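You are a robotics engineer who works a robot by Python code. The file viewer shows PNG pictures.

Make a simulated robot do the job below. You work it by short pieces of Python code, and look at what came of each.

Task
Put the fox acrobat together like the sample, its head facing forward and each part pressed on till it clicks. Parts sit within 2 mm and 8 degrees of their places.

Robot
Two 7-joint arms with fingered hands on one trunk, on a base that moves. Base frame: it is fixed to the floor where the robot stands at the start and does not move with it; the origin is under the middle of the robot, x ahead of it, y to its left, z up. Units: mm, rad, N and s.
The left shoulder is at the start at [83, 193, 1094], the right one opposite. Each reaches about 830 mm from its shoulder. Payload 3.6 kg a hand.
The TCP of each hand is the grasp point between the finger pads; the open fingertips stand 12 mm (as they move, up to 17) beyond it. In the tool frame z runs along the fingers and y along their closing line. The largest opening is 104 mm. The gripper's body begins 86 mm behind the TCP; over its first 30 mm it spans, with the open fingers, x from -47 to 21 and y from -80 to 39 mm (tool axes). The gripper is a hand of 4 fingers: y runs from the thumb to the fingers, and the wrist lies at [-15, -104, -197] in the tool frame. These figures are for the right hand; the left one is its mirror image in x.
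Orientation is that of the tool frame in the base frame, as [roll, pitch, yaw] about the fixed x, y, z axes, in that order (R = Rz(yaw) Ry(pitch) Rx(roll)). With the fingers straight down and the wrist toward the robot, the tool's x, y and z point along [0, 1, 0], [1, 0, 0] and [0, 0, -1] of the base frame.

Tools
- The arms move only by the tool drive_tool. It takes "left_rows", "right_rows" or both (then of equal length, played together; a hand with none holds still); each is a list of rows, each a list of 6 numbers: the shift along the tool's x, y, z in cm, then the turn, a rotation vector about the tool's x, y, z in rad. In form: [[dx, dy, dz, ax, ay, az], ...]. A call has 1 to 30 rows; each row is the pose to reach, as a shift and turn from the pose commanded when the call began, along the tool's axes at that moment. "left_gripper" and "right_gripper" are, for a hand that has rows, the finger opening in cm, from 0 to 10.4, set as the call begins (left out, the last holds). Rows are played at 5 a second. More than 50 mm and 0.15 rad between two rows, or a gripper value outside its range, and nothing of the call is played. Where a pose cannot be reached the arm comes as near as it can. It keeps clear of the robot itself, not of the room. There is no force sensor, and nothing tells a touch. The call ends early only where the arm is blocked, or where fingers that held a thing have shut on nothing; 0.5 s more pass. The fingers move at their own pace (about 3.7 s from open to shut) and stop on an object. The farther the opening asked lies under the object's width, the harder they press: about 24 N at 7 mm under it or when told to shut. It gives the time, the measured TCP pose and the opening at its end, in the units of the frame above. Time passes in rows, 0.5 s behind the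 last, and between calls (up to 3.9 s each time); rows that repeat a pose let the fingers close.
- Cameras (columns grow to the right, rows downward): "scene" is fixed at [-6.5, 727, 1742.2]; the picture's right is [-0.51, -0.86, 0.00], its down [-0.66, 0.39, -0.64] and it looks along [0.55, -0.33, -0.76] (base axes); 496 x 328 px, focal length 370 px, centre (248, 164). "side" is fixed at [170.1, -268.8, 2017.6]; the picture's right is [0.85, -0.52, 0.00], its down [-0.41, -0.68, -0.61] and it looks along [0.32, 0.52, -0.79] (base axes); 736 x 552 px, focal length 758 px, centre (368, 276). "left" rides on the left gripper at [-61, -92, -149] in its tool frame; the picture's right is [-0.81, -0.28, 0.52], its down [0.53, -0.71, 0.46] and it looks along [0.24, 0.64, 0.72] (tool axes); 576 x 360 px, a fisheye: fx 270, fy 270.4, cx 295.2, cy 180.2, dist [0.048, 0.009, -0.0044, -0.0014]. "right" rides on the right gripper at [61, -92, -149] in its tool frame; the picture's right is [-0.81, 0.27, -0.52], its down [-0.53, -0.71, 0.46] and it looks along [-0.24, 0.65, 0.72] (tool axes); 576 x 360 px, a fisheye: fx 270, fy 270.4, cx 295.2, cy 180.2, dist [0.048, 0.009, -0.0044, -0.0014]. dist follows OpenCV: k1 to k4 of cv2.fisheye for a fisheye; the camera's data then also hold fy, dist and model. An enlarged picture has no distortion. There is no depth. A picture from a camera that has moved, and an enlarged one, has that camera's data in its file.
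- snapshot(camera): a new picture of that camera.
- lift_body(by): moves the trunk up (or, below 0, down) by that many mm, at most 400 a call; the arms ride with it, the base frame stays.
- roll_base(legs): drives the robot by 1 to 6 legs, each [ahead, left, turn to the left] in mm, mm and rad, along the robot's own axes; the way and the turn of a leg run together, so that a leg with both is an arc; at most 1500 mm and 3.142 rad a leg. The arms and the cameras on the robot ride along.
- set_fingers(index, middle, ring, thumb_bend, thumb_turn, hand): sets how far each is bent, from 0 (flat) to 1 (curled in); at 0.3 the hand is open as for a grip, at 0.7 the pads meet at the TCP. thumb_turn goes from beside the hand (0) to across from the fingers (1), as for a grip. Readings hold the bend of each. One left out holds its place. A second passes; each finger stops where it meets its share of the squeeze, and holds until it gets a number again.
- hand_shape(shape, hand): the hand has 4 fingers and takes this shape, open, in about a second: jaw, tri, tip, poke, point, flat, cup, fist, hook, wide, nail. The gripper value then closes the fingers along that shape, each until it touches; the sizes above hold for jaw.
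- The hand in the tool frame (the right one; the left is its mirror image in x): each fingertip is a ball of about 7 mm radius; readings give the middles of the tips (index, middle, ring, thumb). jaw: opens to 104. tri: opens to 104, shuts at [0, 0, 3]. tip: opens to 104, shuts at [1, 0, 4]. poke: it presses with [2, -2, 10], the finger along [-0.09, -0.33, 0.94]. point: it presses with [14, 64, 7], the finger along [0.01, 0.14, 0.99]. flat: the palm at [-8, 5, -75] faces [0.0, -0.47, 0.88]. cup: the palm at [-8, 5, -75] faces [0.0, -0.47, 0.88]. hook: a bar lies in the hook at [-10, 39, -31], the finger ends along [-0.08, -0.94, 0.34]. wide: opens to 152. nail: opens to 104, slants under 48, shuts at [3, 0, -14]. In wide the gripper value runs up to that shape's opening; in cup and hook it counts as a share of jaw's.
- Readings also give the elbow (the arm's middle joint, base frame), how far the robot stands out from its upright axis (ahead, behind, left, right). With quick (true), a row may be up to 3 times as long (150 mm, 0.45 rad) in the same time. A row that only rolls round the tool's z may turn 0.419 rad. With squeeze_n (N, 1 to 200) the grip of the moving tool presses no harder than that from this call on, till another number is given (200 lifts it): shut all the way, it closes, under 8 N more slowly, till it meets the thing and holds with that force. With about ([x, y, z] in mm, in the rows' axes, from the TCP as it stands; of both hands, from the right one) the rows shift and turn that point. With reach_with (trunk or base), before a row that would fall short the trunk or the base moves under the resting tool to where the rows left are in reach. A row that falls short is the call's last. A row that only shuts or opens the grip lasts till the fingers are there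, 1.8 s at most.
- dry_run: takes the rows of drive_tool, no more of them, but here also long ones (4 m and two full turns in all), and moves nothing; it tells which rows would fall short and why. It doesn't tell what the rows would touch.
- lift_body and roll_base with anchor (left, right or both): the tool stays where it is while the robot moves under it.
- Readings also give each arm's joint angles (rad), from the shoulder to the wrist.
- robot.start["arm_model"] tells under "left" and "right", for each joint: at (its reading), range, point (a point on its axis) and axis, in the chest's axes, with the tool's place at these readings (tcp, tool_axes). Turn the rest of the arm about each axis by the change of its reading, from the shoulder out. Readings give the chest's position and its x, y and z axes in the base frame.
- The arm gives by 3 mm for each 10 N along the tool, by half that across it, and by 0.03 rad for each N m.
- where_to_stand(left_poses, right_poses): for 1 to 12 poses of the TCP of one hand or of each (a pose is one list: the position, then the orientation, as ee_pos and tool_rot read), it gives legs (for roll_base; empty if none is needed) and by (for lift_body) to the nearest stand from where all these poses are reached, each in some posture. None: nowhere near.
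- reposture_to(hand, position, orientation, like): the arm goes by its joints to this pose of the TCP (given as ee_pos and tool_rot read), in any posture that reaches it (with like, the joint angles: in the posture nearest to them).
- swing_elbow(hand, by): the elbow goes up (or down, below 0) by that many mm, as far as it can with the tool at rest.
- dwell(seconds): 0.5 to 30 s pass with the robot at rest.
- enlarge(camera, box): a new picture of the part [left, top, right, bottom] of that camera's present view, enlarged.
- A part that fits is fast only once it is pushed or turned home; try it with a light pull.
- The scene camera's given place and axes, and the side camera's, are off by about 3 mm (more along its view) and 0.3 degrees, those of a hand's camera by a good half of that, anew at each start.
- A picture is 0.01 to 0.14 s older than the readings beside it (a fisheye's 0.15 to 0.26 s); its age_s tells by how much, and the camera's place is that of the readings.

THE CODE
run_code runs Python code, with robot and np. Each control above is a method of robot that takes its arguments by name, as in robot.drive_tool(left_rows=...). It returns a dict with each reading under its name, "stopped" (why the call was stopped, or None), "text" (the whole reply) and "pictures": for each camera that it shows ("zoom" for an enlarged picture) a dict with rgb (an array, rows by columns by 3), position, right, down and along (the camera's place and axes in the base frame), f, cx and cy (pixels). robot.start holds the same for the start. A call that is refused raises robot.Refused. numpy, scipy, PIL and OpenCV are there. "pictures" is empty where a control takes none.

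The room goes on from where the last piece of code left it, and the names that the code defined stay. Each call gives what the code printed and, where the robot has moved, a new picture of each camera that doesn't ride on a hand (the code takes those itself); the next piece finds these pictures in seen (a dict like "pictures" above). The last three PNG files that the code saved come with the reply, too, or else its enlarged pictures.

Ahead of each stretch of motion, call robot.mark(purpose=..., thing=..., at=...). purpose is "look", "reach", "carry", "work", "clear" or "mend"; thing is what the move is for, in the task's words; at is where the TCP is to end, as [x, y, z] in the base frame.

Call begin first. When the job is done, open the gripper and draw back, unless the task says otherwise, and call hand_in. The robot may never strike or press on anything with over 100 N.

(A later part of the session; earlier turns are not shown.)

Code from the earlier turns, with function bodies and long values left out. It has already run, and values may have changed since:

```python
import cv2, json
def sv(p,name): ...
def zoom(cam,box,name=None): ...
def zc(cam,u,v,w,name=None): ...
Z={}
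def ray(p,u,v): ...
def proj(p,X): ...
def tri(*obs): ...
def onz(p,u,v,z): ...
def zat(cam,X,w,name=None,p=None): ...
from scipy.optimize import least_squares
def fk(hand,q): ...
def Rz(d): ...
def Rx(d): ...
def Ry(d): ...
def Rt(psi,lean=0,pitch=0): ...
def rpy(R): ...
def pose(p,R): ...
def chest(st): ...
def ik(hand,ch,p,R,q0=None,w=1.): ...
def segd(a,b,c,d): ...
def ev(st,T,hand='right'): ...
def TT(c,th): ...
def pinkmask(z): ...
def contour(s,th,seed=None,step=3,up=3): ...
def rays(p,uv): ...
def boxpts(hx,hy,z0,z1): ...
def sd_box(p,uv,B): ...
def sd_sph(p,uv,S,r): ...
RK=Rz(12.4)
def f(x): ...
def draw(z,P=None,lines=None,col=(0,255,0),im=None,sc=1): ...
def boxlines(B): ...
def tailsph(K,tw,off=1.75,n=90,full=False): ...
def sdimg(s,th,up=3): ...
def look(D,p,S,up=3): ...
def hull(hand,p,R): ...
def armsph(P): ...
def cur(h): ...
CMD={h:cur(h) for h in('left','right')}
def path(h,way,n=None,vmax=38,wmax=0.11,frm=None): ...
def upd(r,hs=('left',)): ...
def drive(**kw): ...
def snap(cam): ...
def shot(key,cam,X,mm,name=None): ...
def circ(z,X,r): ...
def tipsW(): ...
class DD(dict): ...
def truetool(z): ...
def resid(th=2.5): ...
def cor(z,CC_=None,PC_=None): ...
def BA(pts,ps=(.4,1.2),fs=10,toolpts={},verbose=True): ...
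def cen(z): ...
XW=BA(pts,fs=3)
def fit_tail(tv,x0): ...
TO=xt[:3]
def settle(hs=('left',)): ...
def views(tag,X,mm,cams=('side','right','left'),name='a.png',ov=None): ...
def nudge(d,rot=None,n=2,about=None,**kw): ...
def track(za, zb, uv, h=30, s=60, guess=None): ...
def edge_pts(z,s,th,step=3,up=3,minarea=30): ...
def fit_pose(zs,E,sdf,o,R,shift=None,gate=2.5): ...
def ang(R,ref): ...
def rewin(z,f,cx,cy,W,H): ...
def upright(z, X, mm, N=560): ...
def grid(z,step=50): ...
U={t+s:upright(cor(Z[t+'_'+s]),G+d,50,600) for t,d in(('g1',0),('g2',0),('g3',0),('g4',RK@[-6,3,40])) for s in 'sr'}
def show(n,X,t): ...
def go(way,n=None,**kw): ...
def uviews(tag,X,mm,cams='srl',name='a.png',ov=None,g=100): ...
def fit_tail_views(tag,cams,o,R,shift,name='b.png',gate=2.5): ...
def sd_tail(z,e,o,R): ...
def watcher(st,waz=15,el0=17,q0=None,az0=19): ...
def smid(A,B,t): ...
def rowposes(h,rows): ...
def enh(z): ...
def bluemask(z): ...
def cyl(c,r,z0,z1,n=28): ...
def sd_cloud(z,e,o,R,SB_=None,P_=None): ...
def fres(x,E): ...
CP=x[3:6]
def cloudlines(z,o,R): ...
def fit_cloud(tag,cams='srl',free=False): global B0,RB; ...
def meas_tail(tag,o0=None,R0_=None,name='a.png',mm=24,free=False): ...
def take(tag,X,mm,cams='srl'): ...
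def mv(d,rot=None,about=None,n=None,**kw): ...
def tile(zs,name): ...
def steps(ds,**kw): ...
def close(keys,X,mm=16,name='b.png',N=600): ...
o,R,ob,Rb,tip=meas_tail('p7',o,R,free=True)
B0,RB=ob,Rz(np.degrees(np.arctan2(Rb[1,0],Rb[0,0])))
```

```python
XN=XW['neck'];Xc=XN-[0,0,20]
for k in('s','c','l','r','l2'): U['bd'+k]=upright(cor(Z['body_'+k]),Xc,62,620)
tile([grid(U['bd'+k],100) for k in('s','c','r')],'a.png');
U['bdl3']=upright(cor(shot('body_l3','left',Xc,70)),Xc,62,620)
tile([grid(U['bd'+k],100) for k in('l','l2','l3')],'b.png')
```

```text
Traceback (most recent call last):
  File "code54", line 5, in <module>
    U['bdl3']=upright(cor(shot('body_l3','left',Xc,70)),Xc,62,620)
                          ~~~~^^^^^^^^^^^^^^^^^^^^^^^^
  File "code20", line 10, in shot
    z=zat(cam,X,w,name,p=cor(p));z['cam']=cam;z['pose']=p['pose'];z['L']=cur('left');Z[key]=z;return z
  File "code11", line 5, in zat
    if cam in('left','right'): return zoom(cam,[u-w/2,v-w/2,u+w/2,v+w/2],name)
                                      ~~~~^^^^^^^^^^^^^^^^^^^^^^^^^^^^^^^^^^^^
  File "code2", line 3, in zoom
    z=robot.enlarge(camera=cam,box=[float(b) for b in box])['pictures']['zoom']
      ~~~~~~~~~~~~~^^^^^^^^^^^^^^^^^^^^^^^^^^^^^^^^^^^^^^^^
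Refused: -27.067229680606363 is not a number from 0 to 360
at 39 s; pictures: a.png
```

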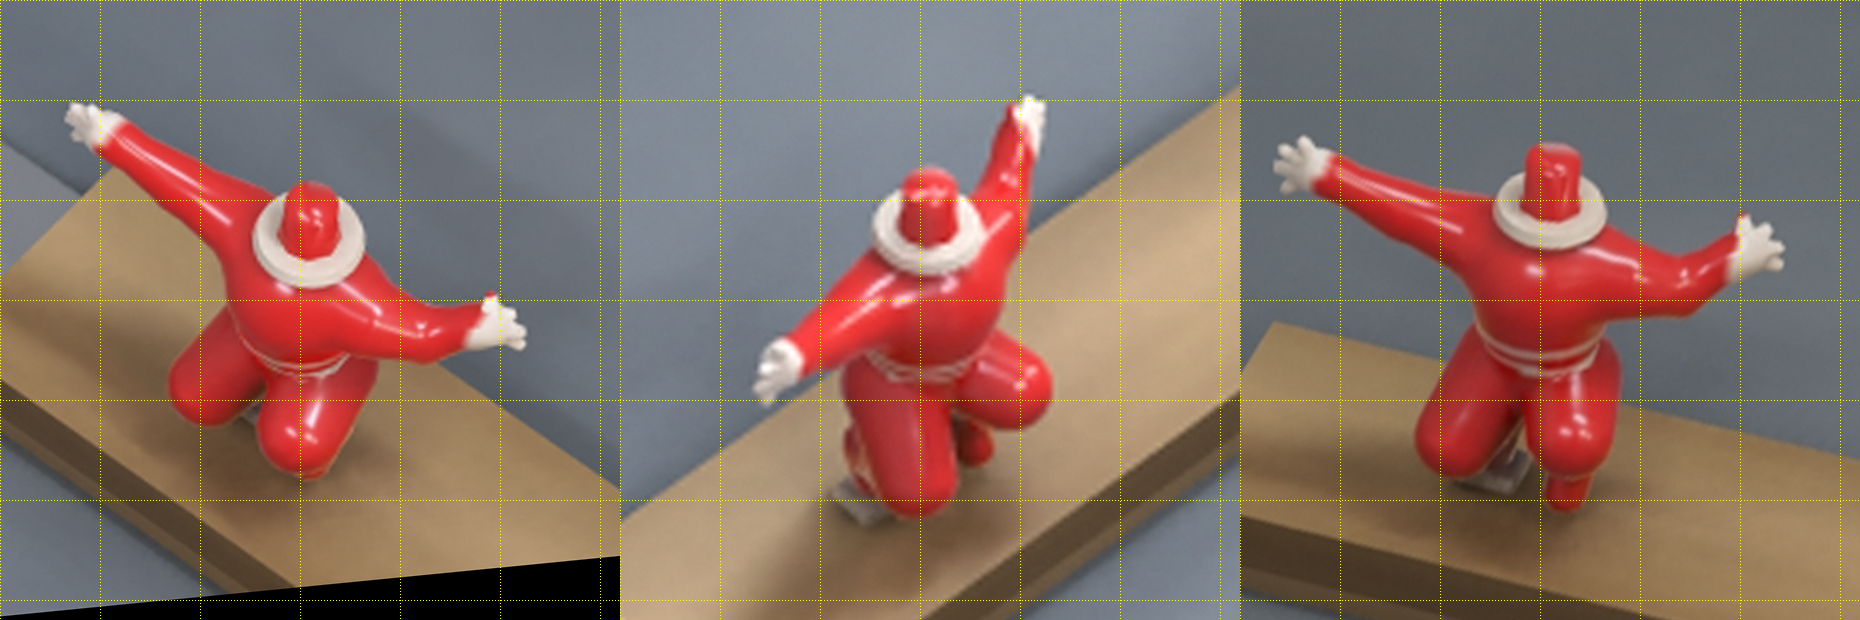

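```python
tile([grid(U['bd'+k],100) for k in('l','l2')],'b.png')
bp={'neck':[('s',311,203),('c',310,187),('r',314,158)],'collar':[('s',309,236),('c',309,223),('r',310,206)],
'wristR':[('s',113,136),('c',175,358),('r',84,173)],'wristL':[('s',476,326),('c',404,140),('r',497,256)],
'kneeR':[('s',210,386),('c',296,477),('r',216,437)],'kneeL':[('s',300,432),('c',392,388),('r',330,434)],
'elbowL':[('s',425,338),('r',441,286)],'chest':[('s',293,298),('c',318,292),('r',302,282)],'toe':[('s',313,463),('c',354,447),('r',326,494)],
'flFL':[('c',246,524),('r',207,478)]}
BW={}
for k,ob_ in bp.items():
    X,r=tri(*[(U['bd'+c],u,v) for c,u,v in ob_]);BW[k]=X;print(k,RK.T@(X-TO),np.linalg.norm(r[0]).round(2))
```

```text
neck [ -0.09 122.38  40.74] 0.11
collar [ -0.24 122.54  35.02] 0.08
wristR [ -4.52 144.65  36.32] 0.28
wristL [  4.79 104.97  29.71] 0.26
kneeR [ -6.64 130.32   7.65] 0.02
kneeL [ -7.37 117.89  12.24] 0.01
elbowL [  1.88 109.43  26.8 ] 0.02
chest [ -2.14 122.85  26.37] 0.42
toe [ -3.56 119.49   0.59] 0.17
flFL [ -2.15 133.    -2.1 ] 0.12
at 39 s; pictures: b.png
```

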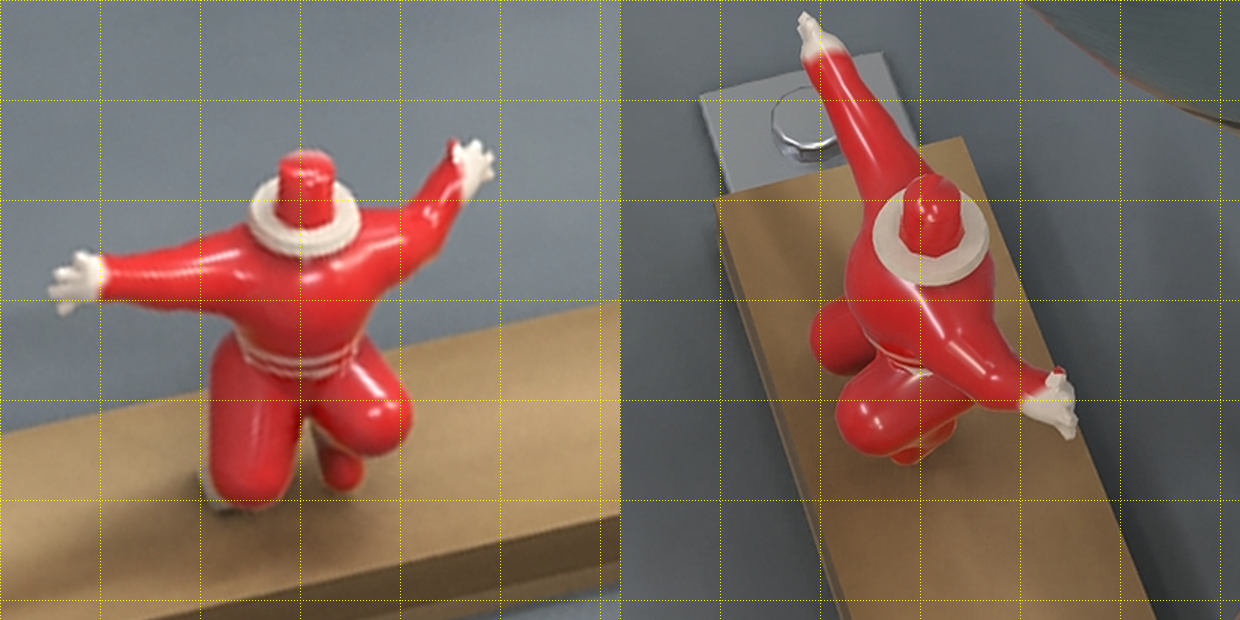

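```python
RBG=Rt(20,0,3);PINB=np.array([-.7,-1.5,4.])
GB=TO+RK@[-1.9,123.5,28]-RBG@PINB
robot.mark(purpose='clear',thing='pink tail',at=[float(v) for v in CMD['left'][0]+[6,10,45]])
steps([[0,0,-.4],[0,0,-.5],[0,0,-.5],[0,0,-.5],[0,0,0]],left_gripper=2.6)
```

```text
left t 41.0 pos [435.9 611.6 822.5] meas-cmd [0.08 0.   0.09] [ 0.13 -0.09  0.26] open 26.1 q [-0.719, 1.648, 1.051, 1.112, 1.84, -1.038, 0.08] tips [[-0.7, 19.7, 4.4], [8.3, -3.6, -47.5], [24.9, -6.6, -56.1], [0.3, -21.9, 2.6]] bend [0.59, 0.93, 0.95, 0.6, 1.0]
at 41 s; pictures: scene, side
```

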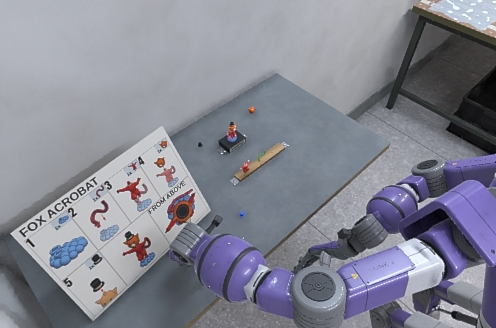

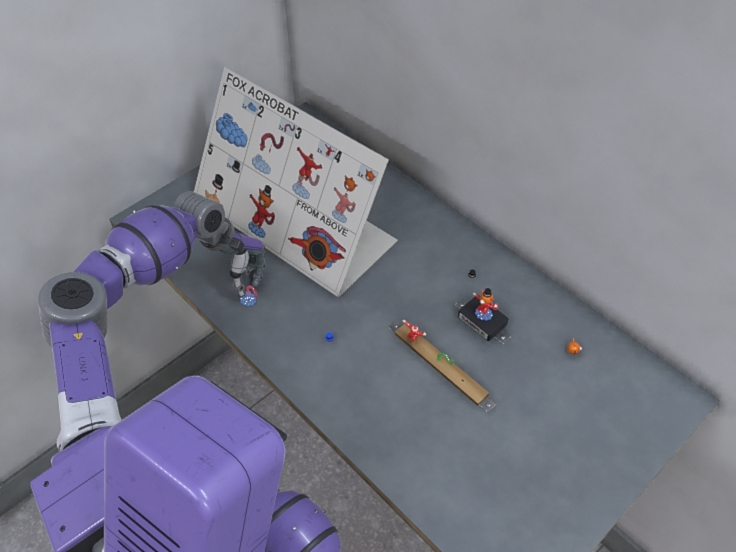

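```python
uviews('p9',B0+[0,-8,8],60,g=0)
```

```text
at 41 s; pictures: a.png
```

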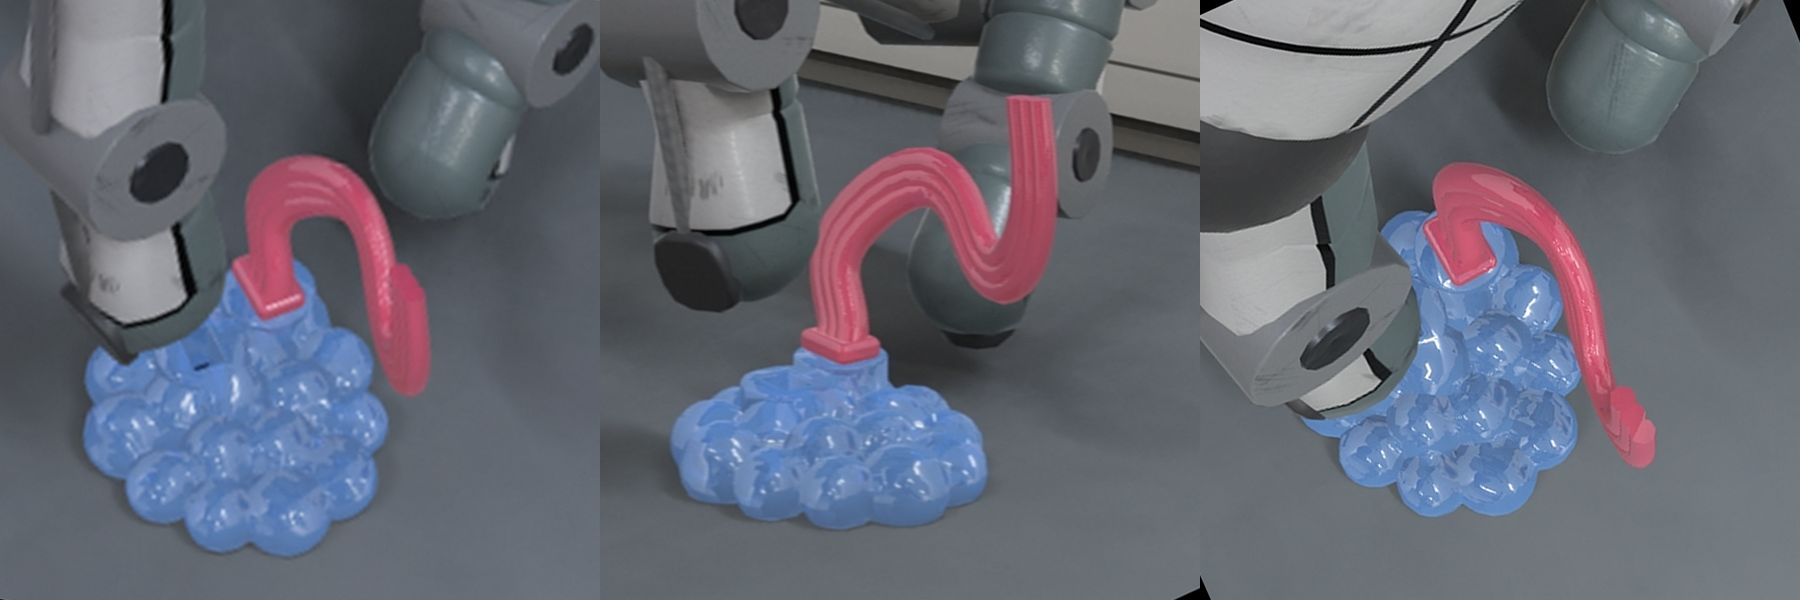

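```python
p,Rh=CMD['left']
robot.mark(purpose='reach',thing='red body',at=[float(v) for v in GB])
way=[(p+RB@[3,4,45],Rh),([500,530,915],smid(Rh,RBG,.4)),(GB+[-25,30,70],smid(Rh,RBG,.95)),(GB+[0,0,26],RBG)]
go(way,n=20);settle()
uviews('b1',GB+[0,0,5],75,cams='sl',g=0)
take('b1c',B0+[-4,-8,8],65,cams='src')
RB=Rz(8);B0=B0+[-1,0,0]
zs,ob,Rb=fit_cloud('b1c','src');B0,RB=ob,Rb
zs,ob,Rb=fit_cloud('b1c','src');B0,RB=ob,Rb;print(ang(RB,np.eye(3)))
o,R,sh=fit_pose(zs,[edge_pts(z,pinkmask(z),55,step=2) for z in zs],sd_tail,B0+[0,0,2],RB@Rx(-3),[.002]*3);print('tail rel',RB.T@(o-B0),ang(R,RB));TREL=(RB.T@(o-B0),RB.T@R)
tile([dict(rgb=draw(u,None,cloudlines(u,B0,RB))) for u in [upright(z,B0+[-4,-8,6],50,600) for z in zs]],'b.png')
```

```text
left t 45.3 pos [650.  347.  870.7] meas-cmd [0.17 0.35 0.2 ] [0.02 0.27 0.07] open 26.1 q [-0.773, 2.22, 1.154, 1.415, 1.243, -0.983, 1.0] tips [[-0.7, 19.7, 4.4], [8.3, -3.6, -47.5], [24.9, -6.6, -56.1], [0.3, -21.9, 2.6]] bend [0.59, 0.93, 0.95, 0.6, 1.0]
left t 45.8 pos [650.  347.  870.9] meas-cmd [0.17 0.35 0.4 ] [-0.06 -0.01  0.07] open 26.1 q [-0.773, 2.22, 1.154, 1.415, 1.243, -0.983, 1.0] tips [[-0.7, 19.7, 4.4], [8.3, -3.6, -47.5], [24.9, -6.6, -56.1], [0.3, -21.9, 2.6]] bend [0.59, 0.93, 0.95, 0.6, 1.0]
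cloud [432.85 607.23 806.87] moved [ 0.09 -0.13 -0.  ] [ 0.  -0.   0.3] rms 0.071 [104, 139, 170] sh [ 0.    0.   -0.66  1.29  1.   -0.9 ]
cloud [432.85 607.23 806.87] moved [ 0.  0. -0.] [ 0. -0.  0.] rms 0.071 [104, 139, 170] sh [ 0.    0.   -0.66  1.29  1.   -0.9 ]
[ 0.   -0.    8.31]
fit rms 0.13 [18, 405, 267] shifts [ 0.  0.  0. -0.  0.  0.]
tail rel [-0.1   0.13  2.34] [-2.78 -0.63  0.46]
at 46 s; pictures: scene, side, a.png, b.png
```

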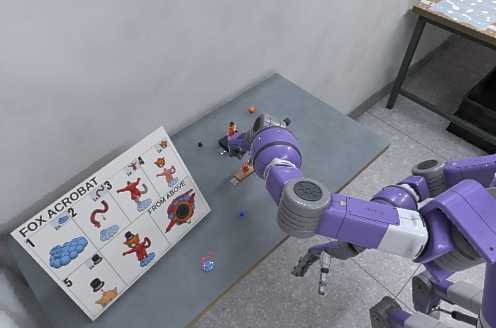

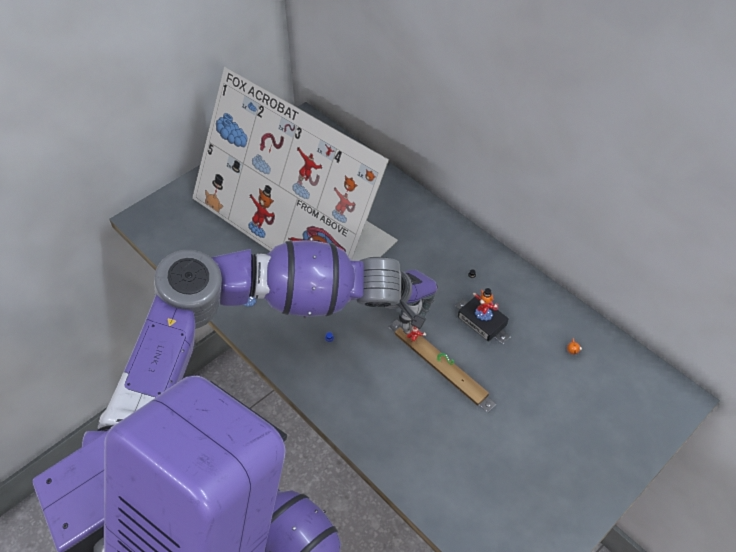

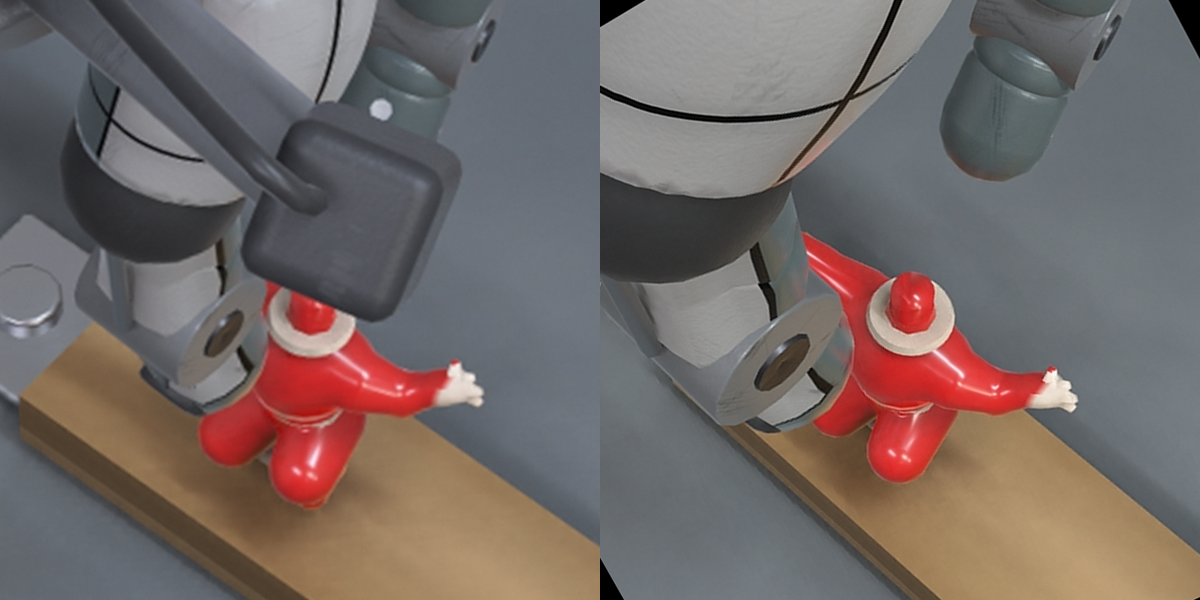

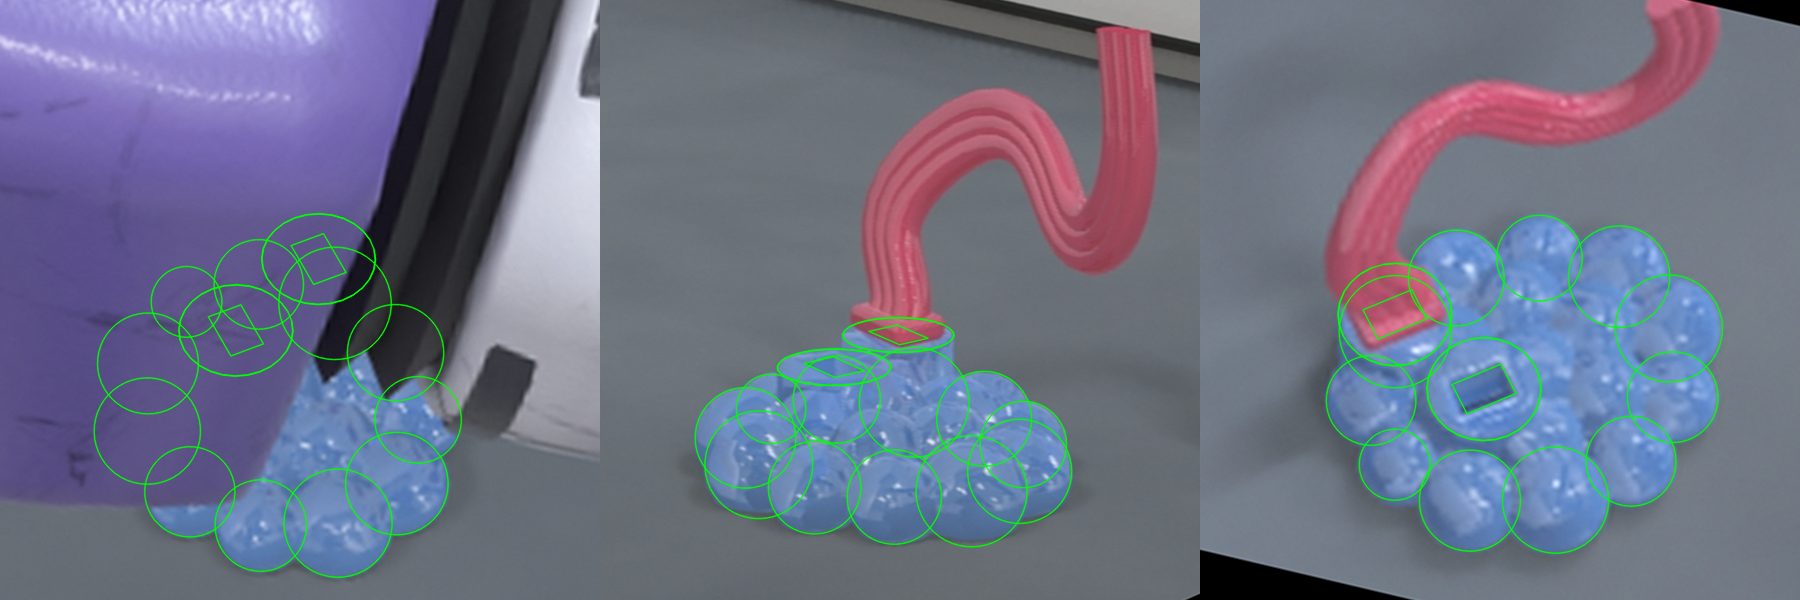

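```python
def shifted(z,s): q=dict(z);q['position']=z['position']-s[0]*z['right']-s[1]*z['down'];return q
zs=[cor(Z['samp_'+c]) for c in 'sclr']
o0=XW['shat']+RK@[9.4,8.2,0];o0[2]=830.5
os_,Rs_,sh=fit_pose(zs,[edge_pts(z,bluemask(z),60,step=2) for z in zs],sd_cloud,o0,RK,[.03]*4,3);print(os_,ang(Rs_,RK))
zsS=[shifted(z,s) for z,s in zip(zs,sh)]
def pink2(z):
    im=cv2.GaussianBlur(z['rgb'].astype(np.float32),(0,0),0.7);return np.where(cv2.dilate(im[...,2]-im[...,1],np.ones((5,5)))>16,pinkmask(z),0).astype(np.float32)
o,R,sh=fit_pose(zsS,[edge_pts(z,pink2(z),55,step=2) for z in zsS],sd_tail,os_+[0,0,2],Rs_@Rx(-3),[.002]*4,1.2);print('sample tail rel',Rs_.T@(o-os_),ang(R,Rs_),Rs_.T@(o+R@[4,-15,13]-os_),'mine',TREL[0]+TREL[1]@[4,-15,13])
print('sample hat',RK.T@(XW['shat']-os_),'nose',RK.T@(XW['snose']-os_),'ears',RK.T@(XW['sear1']-os_),RK.T@(XW['sear2']-os_))
tile([upright(cor(Z['p7_r']),[433.76,607.36,807],16,600),upright(cor(Z['b1c_r']),B0,16,600)],'c.png')
# body model; origin = flange top centre in the rack
BO=TO+RK@[0.1,129.2,-0.3]
def redmask(z):
    im=cv2.GaussianBlur(z['rgb'].astype(np.float32),(0,0),0.7);r,g,b=im[...,0],im[...,1],im[...,2]
    return 255*((r-g)-1.6*np.abs(b-g))/(r+40)
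N0=np.array([[-4.5,15.4,36.6,1.8],[-3,8,33.2,3],[-1.3,0,31,4.2],[-1.8,-6.2,28,7],[0,-12.5,30,4],[1.9,-19.8,27.1,2.8],[4.8,-24.2,30,1.8],[-1,-6,21,5.5],
[0,-2,17,4.5],[-6.7,1.1,8,4],[1,-9,17,4.5],[-7.4,-11.3,12.5,4.2],[1,-9.7,5,2.5],[-3.6,-9.7,1,2],[1,0,3,2.3]])
LK=[(0,1),(1,2),(2,3),(3,4),(4,5),(5,6),(3,7),(8,9),(10,11),(11,12),(12,13),(9,14)]
def bodysph(N):
    t=np.linspace(0,1,9)[:,None];return np.vstack([N[a]+t*(N[b]-N[a]) for a,b in LK])
def sd_body(z,e,o,R,N=None,nk=None):
    S=BS if N is None else bodysph(N);nk=NK if nk is None else nk
    return np.minimum(sd_sph(z,e,S[:,:3]@R.T+o,S[:,3]),sd_box(z,e,cyl(nk[:2],nk[3],nk[2]-6,nk[2])@R.T+o))
zs=[cor(Z[k]) for k in('body_s','body_c','body_l','body_r','body_l2','b1_l')];E=[edge_pts(z,redmask(z),62,step=5) for z in zs]
nb=N0.size
def fres(x,E):
    N=N0+x[4:4+nb].reshape(-1,4);return [sd_body(z,e,BO+s[0]*z['right']+s[1]*z['down'],RK,N,x[:4]) for z,e,s in zip(zs,E,x[4+nb:].reshape(-1,2))]
x=np.r_[-.2,-6.8,41,2.75,np.zeros(nb+12)]
for g,fs in((2,.3),(.6,.15),(.3,.08)):
    E2=[e[np.abs(r)<g] for e,r in zip(E,fres(x,E))]
    s=least_squares(lambda x:np.r_[np.concatenate(fres(x,E2)),.08*x[4:4+nb],x[4+nb:]*np.repeat([2,2,2,2,1,.1],2)],x,loss='soft_l1',f_scale=fs,max_nfev=15);x=s.x
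NK=x[:4];NB=N0+x[4:4+nb].reshape(-1,4);BS=bodysph(NB);print(NK,x[4+nb:],np.std(s.fun),[(len(a),len(b)) for a,b in zip(E,E2)]);print(NB)
zsB=[shifted(z,s) for z,s in zip(zs,x[4+nb:].reshape(-1,2))]
def bodylines(u,o,R): return [circ(u,R@n[:3]+o,n[3]) for n in NB]+[cyl(NK[:2],NK[3],NK[2],NK[2])@R.T+o]+boxlines(boxpts(2.5,3.7,-2,0)@R.T+o)
ims=[dict(rgb=draw(u,None,bodylines(u,BO,RK))) for u in [upright(z,Xc,60,600) for z in zsB]];tile(ims[:3],'a.png');tile(ims[3:],'b.png')
```

```text
fit rms 0.139 [261, 96, 71, 118] shifts [-0.01  0.02  0.02  0.02 -0.13 -0.15  0.   -0.  ]
[794.3  326.55 833.14] [0.91 1.52 3.51]
fit rms 0.125 [147, 67, 88, 113] shifts [-0.  0.  0. -0. -0.  0.  0.  0.]
sample tail rel [-0.2 -0.2  1.9] [-4.8  -1.27 -3.77] [  2.54 -14.28  16.19] mine [  3.87 -14.18  16.09]
sample hat [-9.93 -8.98 69.75] nose [-24.89  -8.86  45.13] ears [-9.27  6.33 56.74] [ -9.25 -24.5   56.43]
[-0.16 -6.69 40.57  2.77] [-0.03  0.09  0.    0.17 -0.32 -0.03  0.19 -0.01 -0.07 -0.04 -0.32 -0.16] 0.1130853625491099 [(266, 188), (145, 88), (123, 93), (199, 141), (182, 115), (165, 83)]
[[ -3.94  14.75  35.65   2.15]
 [ -2.11   9.24  31.98   2.79]
 [  0.07   0.33  28.65   4.19]
 [ -2.16  -5.88  26.62   6.49]
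 [ -0.87 -12.55  28.39   4.38]
 [  2.49 -19.56  26.3    2.65]
 [  6.21 -24.8   33.13   0.61]
 [ -0.5   -5.73  21.72   4.47]
 [  0.39  -0.99  14.29   4.08]
 [ -7.04   1.23   8.3    4.04]
 [  0.52  -9.89  13.83   3.8 ]
 [ -7.3  -11.13  12.55   4.34]
 [  0.74 -10.86   5.27   0.38]
 [ -3.93  -9.46   1.56   1.98]
 [  3.08  -0.41   4.02   1.67]]
at 46 s; pictures: c.png, a.png, b.png
```

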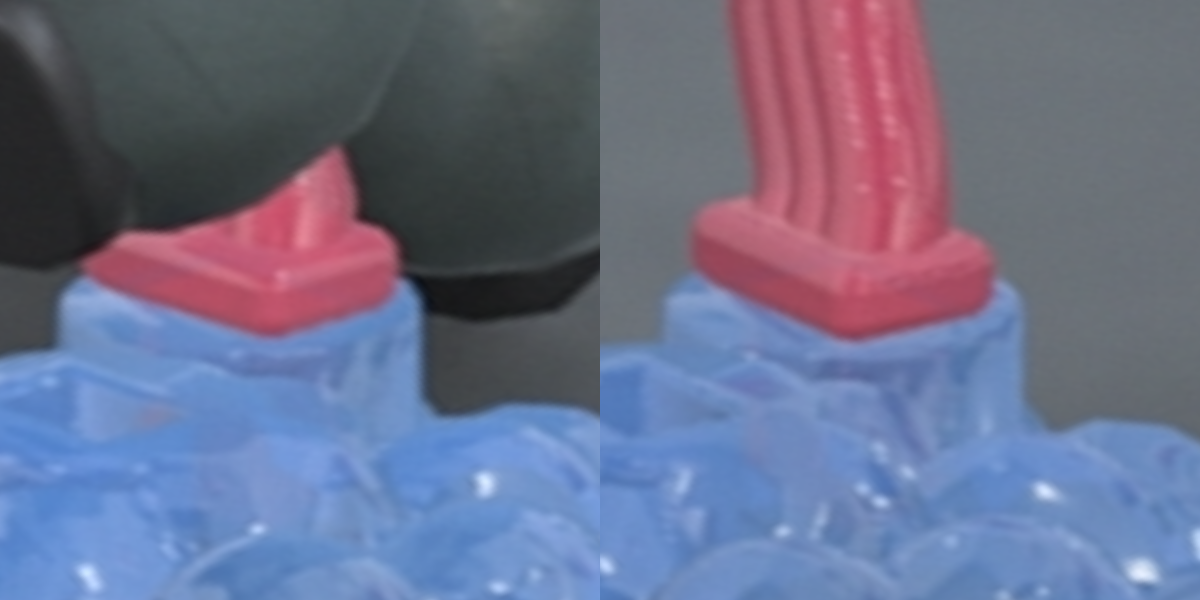

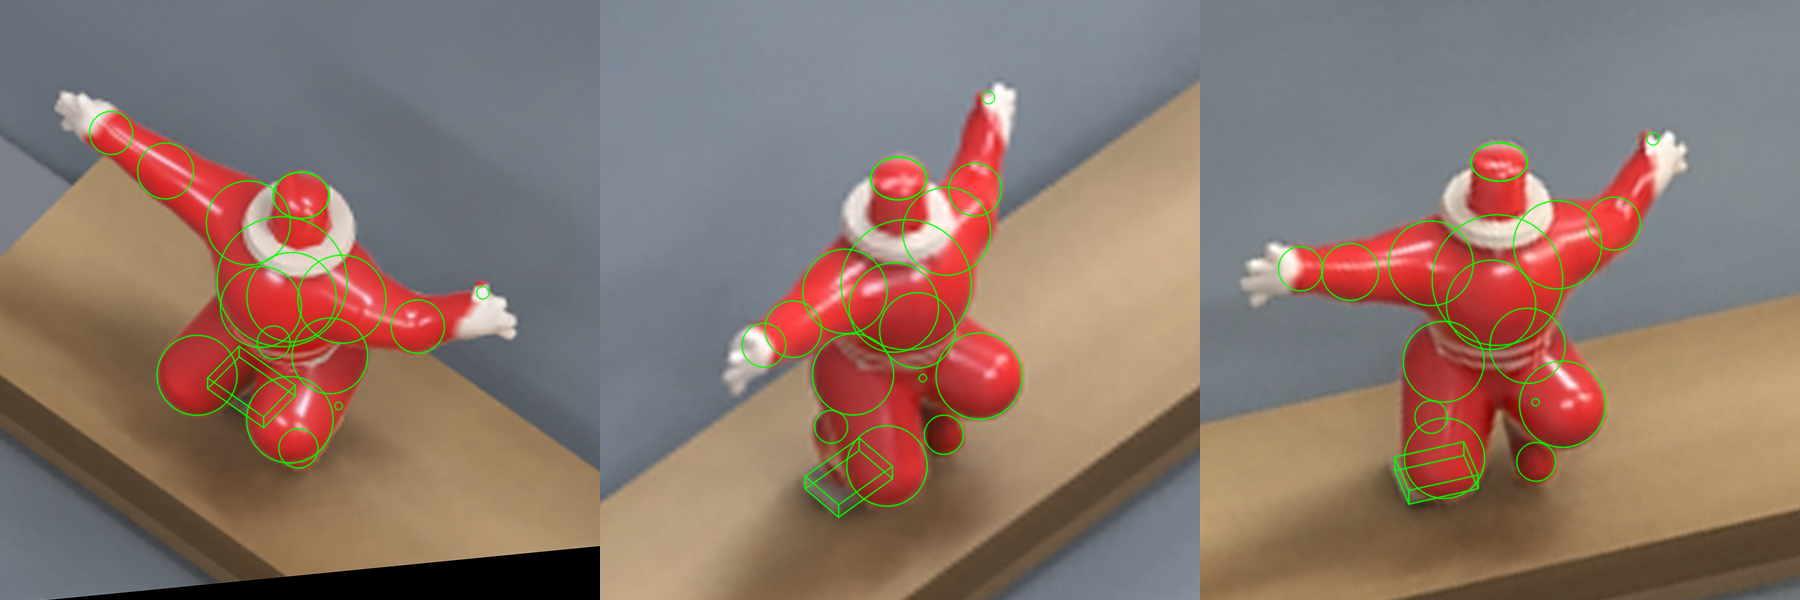

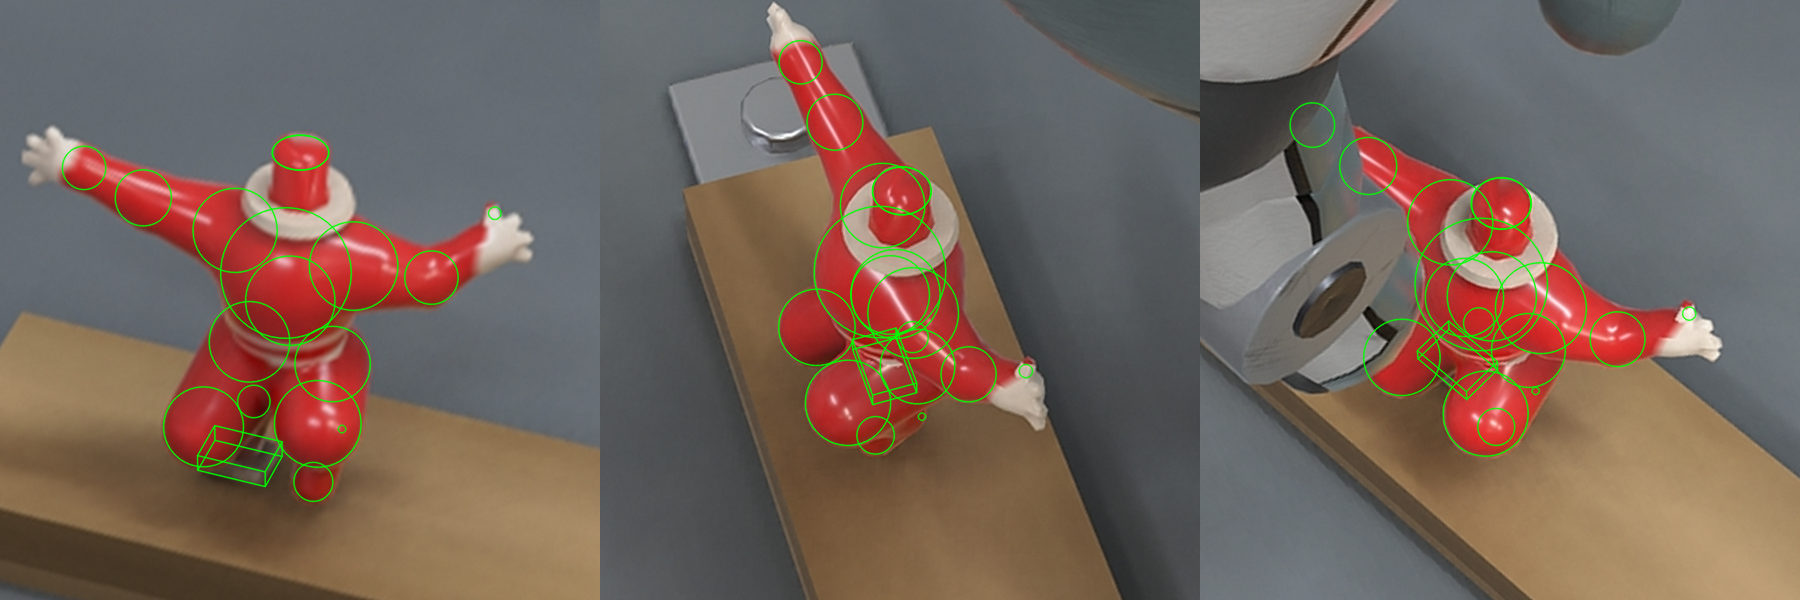

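```python
GB=GB+RK@[.3,-.2,-.3]
go([(GB,RBG)],n=5);settle()
uviews('b2',GB+[0,0,-8],60,cams='sl',g=0,ov=lambda u:draw(u,None,[circ(u,BO+RK@[-1.6,-5.9,27.5],.6),[BO+RK@[-1.6,-5.9,27.5]+RBG[:,1]*t for t in(-20,20)]]))
```

```text
left t 47.2 pos [648.3 346.4 845.1] meas-cmd [-1.86 -0.12  0.9 ] [0.02 0.27 0.07] open 26.1 q [-0.857, 2.227, 1.18, 1.4, 1.19, -0.946, 1.03] tips [[-0.7, 19.7, 4.4], [8.3, -3.6, -47.5], [24.9, -6.6, -56.1], [0.3, -21.9, 2.6]] bend [0.59, 0.93, 0.95, 0.6, 1.0]
left t 47.7 pos [648.3 346.5 845.5] meas-cmd [-1.86 -0.02  1.3 ] [0.03 0.09 0.12] open 26.1 q [-0.857, 2.227, 1.18, 1.4, 1.19, -0.946, 1.03] tips [[-0.7, 19.7, 4.4], [8.3, -3.6, -47.5], [24.9, -6.6, -56.1], [0.3, -21.9, 2.6]] bend [0.59, 0.93, 0.95, 0.6, 1.0]
at 48 s; pictures: scene, side, a.png
```

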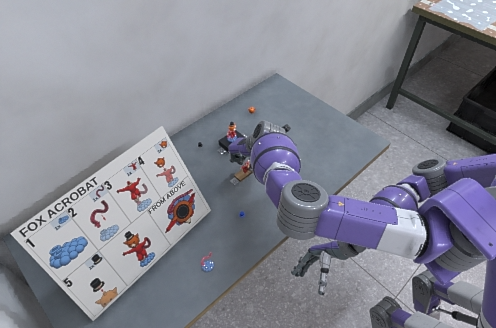

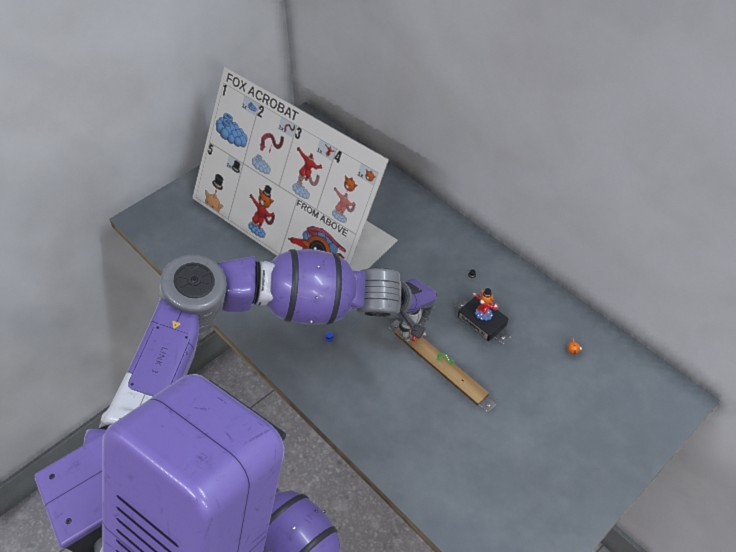

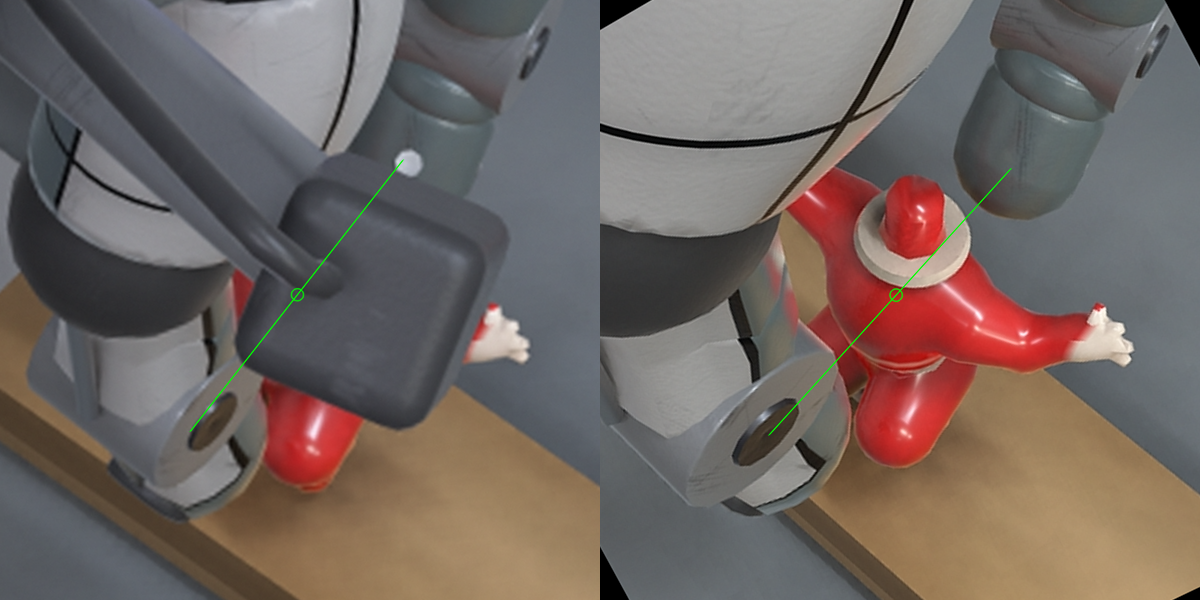

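```python
drive(left_rows=[[0,.1,0,0,0,0]],left_gripper=0,squeeze_n=7.5);settle()
uviews('b3',GB+[0,0,-8],60,cams='sl',g=0)
def fit_body(tag,cams,o,R,shift,gate=2.5,zs=None,name='b.png'):
    zs=zs or [cor(Z[tag+'_'+c]) for c in cams]
    o,R,sh=fit_pose(zs,[edge_pts(z,redmask(z),62,step=3) for z in zs],sd_body,o,R,shift,gate)
    if name: tile([dict(rgb=draw(u,None,bodylines(u,o,R))) for u in [upright(shifted(z,s),o+R@[0,-5,17],60,600) for z,s in zip(zs,sh)]],name)
    return o,R
o,R=fit_body('b3','sl',BO,RK,[.02,2],name=None);print(RK.T@(o-BO),ang(R,RK))
```

```text
left t 48.3 pos [650.9 347.4 845.3] meas-cmd [-0.2   0.54  1.15] [0.03 0.09 0.12] open 13.0 q [-0.857, 2.227, 1.18, 1.396, 1.194, -0.944, 1.026] tips [[-0.4, 13.7, 4.0], [8.4, -2.5, -47.2], [24.9, -6.6, -56.1], [-0.1, -16.5, 3.0]] bend [0.64, 0.93, 0.95, 0.64, 1.0]
left t 48.8 pos [650.7 347.2 845.1] meas-cmd [-0.4   0.34  0.95] [0.03 0.09 0.12] open 9.6 q [-0.857, 2.227, 1.18, 1.396, 1.194, -0.944, 1.026] tips [[-0.8, 10.3, 3.7], [8.5, -2.7, -48.6], [25.1, -6.1, -56.8], [0.6, -14.0, 3.1]] bend [0.67, 0.94, 0.96, 0.65, 1.0]
fit rms 0.12 [57, 144] shifts [ 0.    0.   -1.76 -0.85]
[-0.07  0.34 -0.97] [ 1.3 -1.4 -0.1]
at 49 s; pictures: scene, side, a.png
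```

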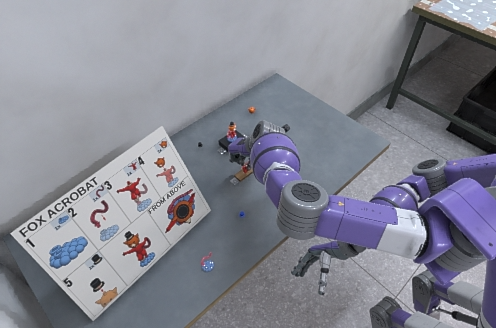

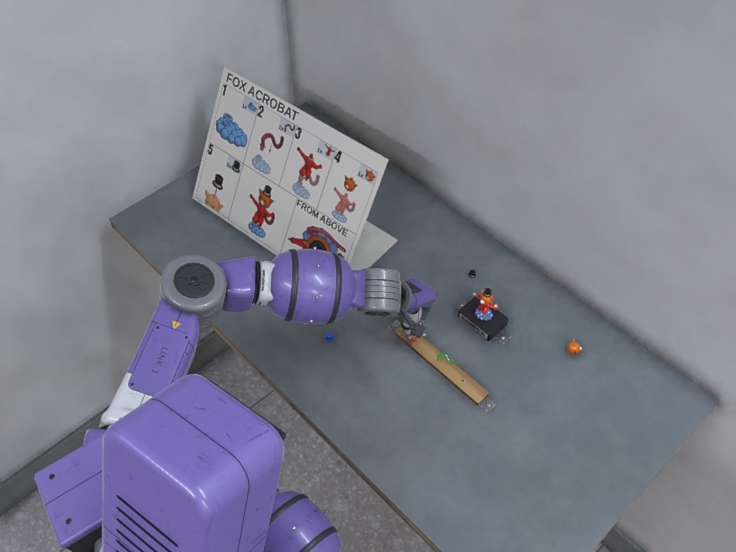

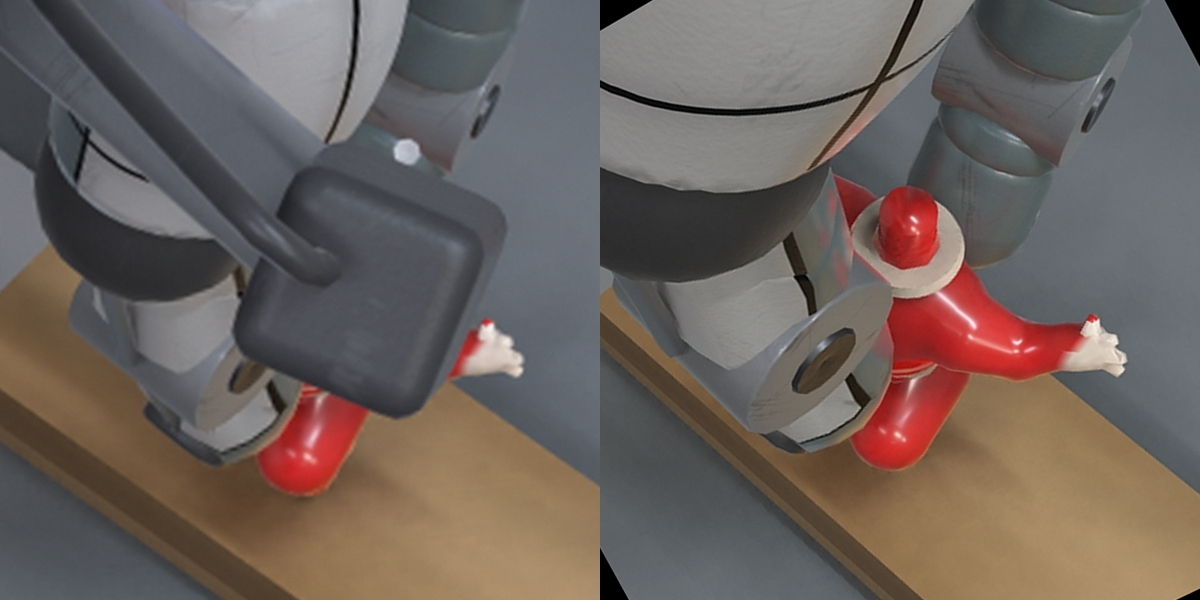

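```python
SBK=B0+RB@np.r_[CP[1:3],0]
robot.mark(purpose='carry',thing='red body',at=[float(v) for v in SBK+RB@[0,-5,34]])
p,Rh=CMD['left']
drive(left_rows=[[float(v) for v in Rh.T@RK@np.array(d)/10]+[0,0,0] for d in([0,0,.5],[0,0,2],[0,0,5],[0,0,9],[-3,3,17],[-10,10,25],[-16,16,29])]);settle()
uviews('b4',CMD['left'][0]+[0,0,-12],60,cams='sl',g=0)
o,R=fit_body('b4','sl',BO+RK@[-16,16,29],RK,[.02,.5],gate=4);print(RK.T@(o-BO),ang(R,RK))
```

```text
left t 50.7 pos [631.  358.2 874.4] meas-cmd [-1.04 -0.85  1.25] [0.03 0.09 0.12] open 7.3 q [-0.778, 2.143, 1.176, 1.494, 1.206, -1.002, 1.004] tips [[-0.8, 10.3, 3.7], [7.8, -2.4, -58.6], [25.0, -4.8, -64.3], [0.6, -14.0, 3.1]] bend [0.67, 1.0, 1.0, 0.66, 1.0]
left t 51.2 pos [631.1 358.4 874.5] meas-cmd [-0.94 -0.65  1.35] [0.03 0.09 0.12] open 7.3 q [-0.778, 2.145, 1.176, 1.492, 1.208, -1.002, 1.004] tips [[-0.8, 10.3, 3.7], [7.8, -2.4, -58.6], [25.0, -4.8, -64.3], [0.6, -14.0, 3.1]] bend [0.67, 1.0, 1.0, 0.66, 1.0]
fit rms 0.121 [94, 130] shifts [-0.    0.   -1.64 -0.75]
[-16.14  16.22  26.5 ] [ 0.74 -0.61 -0.77]
at 51 s; pictures: scene, side, a.png, b.png
```

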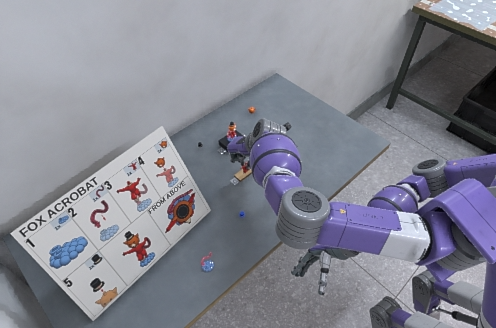

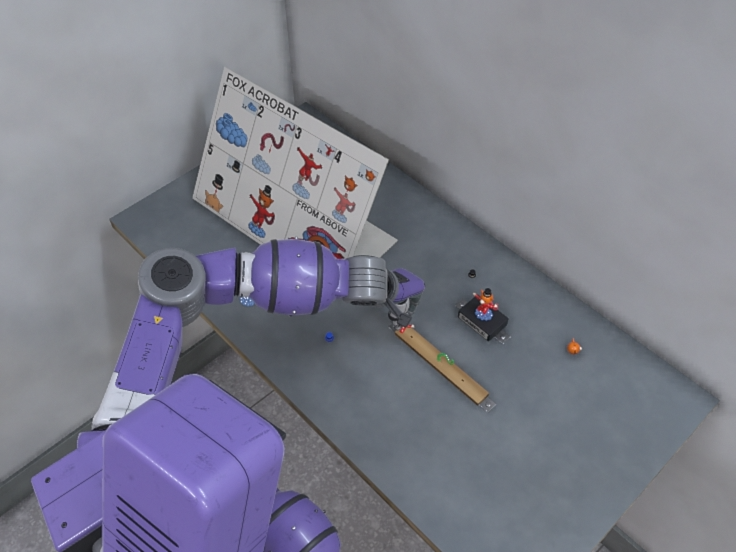

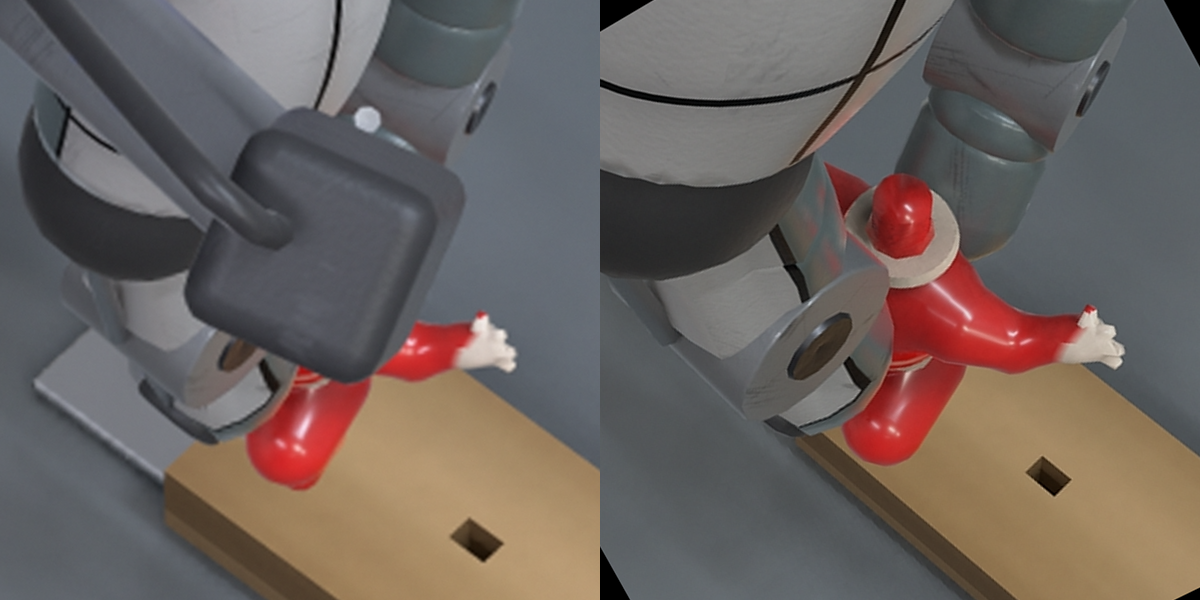

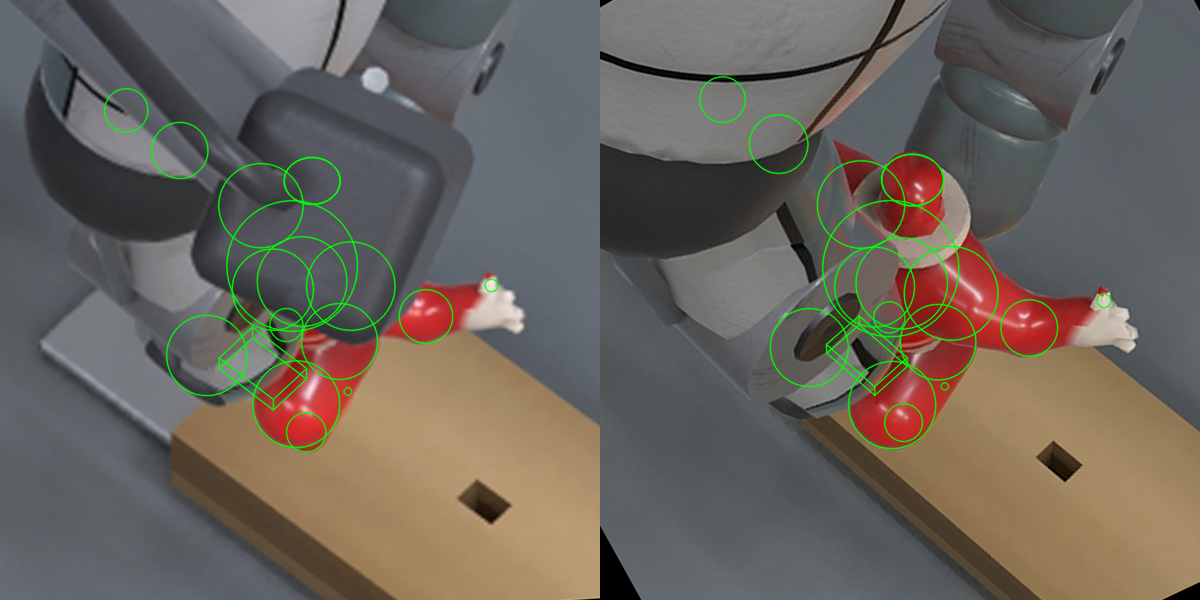

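```python
print('slot',RK.T@(onz(U['b4s'],477,541,810.2)-BO))
p,Rh=CMD['left'];o=o+np.array([-.3,-.45,.8])*2;BH=(Rh.T@(o-p),Rh.T@R)
RPB=RB@Rx(-2.3)@BH[1].T;HB=SBK+[0,0,8+22]-RPB@BH[0];print(HB)
go([([540,480,897],smid(Rh,RPB,.5)),(HB+[0,-12,28],RPB),(HB,RPB)],n=17);settle()
uviews('q1',SBK+[0,-4,32],90,g=0)
uviews('q1t',SBK+[0,-2,29],26,cams='sr',name='b.png')
```

```text
slot [ 0.2   0.28 -2.08]
[426.65 599.82 869.79]
left t 54.8 pos [426.2 599.1 870.8] meas-cmd [-0.45 -0.72  1.01] [ 0.19 -0.24 -0.05] open 8.7 q [-0.625, 1.386, 1.216, 1.515, 1.513, -0.997, 0.073] tips [[-0.8, 10.3, 3.7], [8.5, -2.3, -58.4], [24.8, -4.0, -67.0], [-1.5, -14.1, 3.1]] bend [0.67, 1.0, 1.0, 0.65, 1.0]
left t 55.3 pos [426.  598.9 871. ] meas-cmd [-0.65 -0.92  1.21] [ 0.24 -0.22 -0.11] open 8.7 q [-0.625, 1.386, 1.216, 1.517, 1.511, -0.997, 0.075] tips [[-0.8, 10.3, 3.7], [8.5, -2.3, -58.4], [24.8, -4.0, -67.0], [-1.5, -14.1, 3.1]] bend [0.67, 1.0, 1.0, 0.65, 1.0]
at 55 s; pictures: scene, side, a.png, b.png
```

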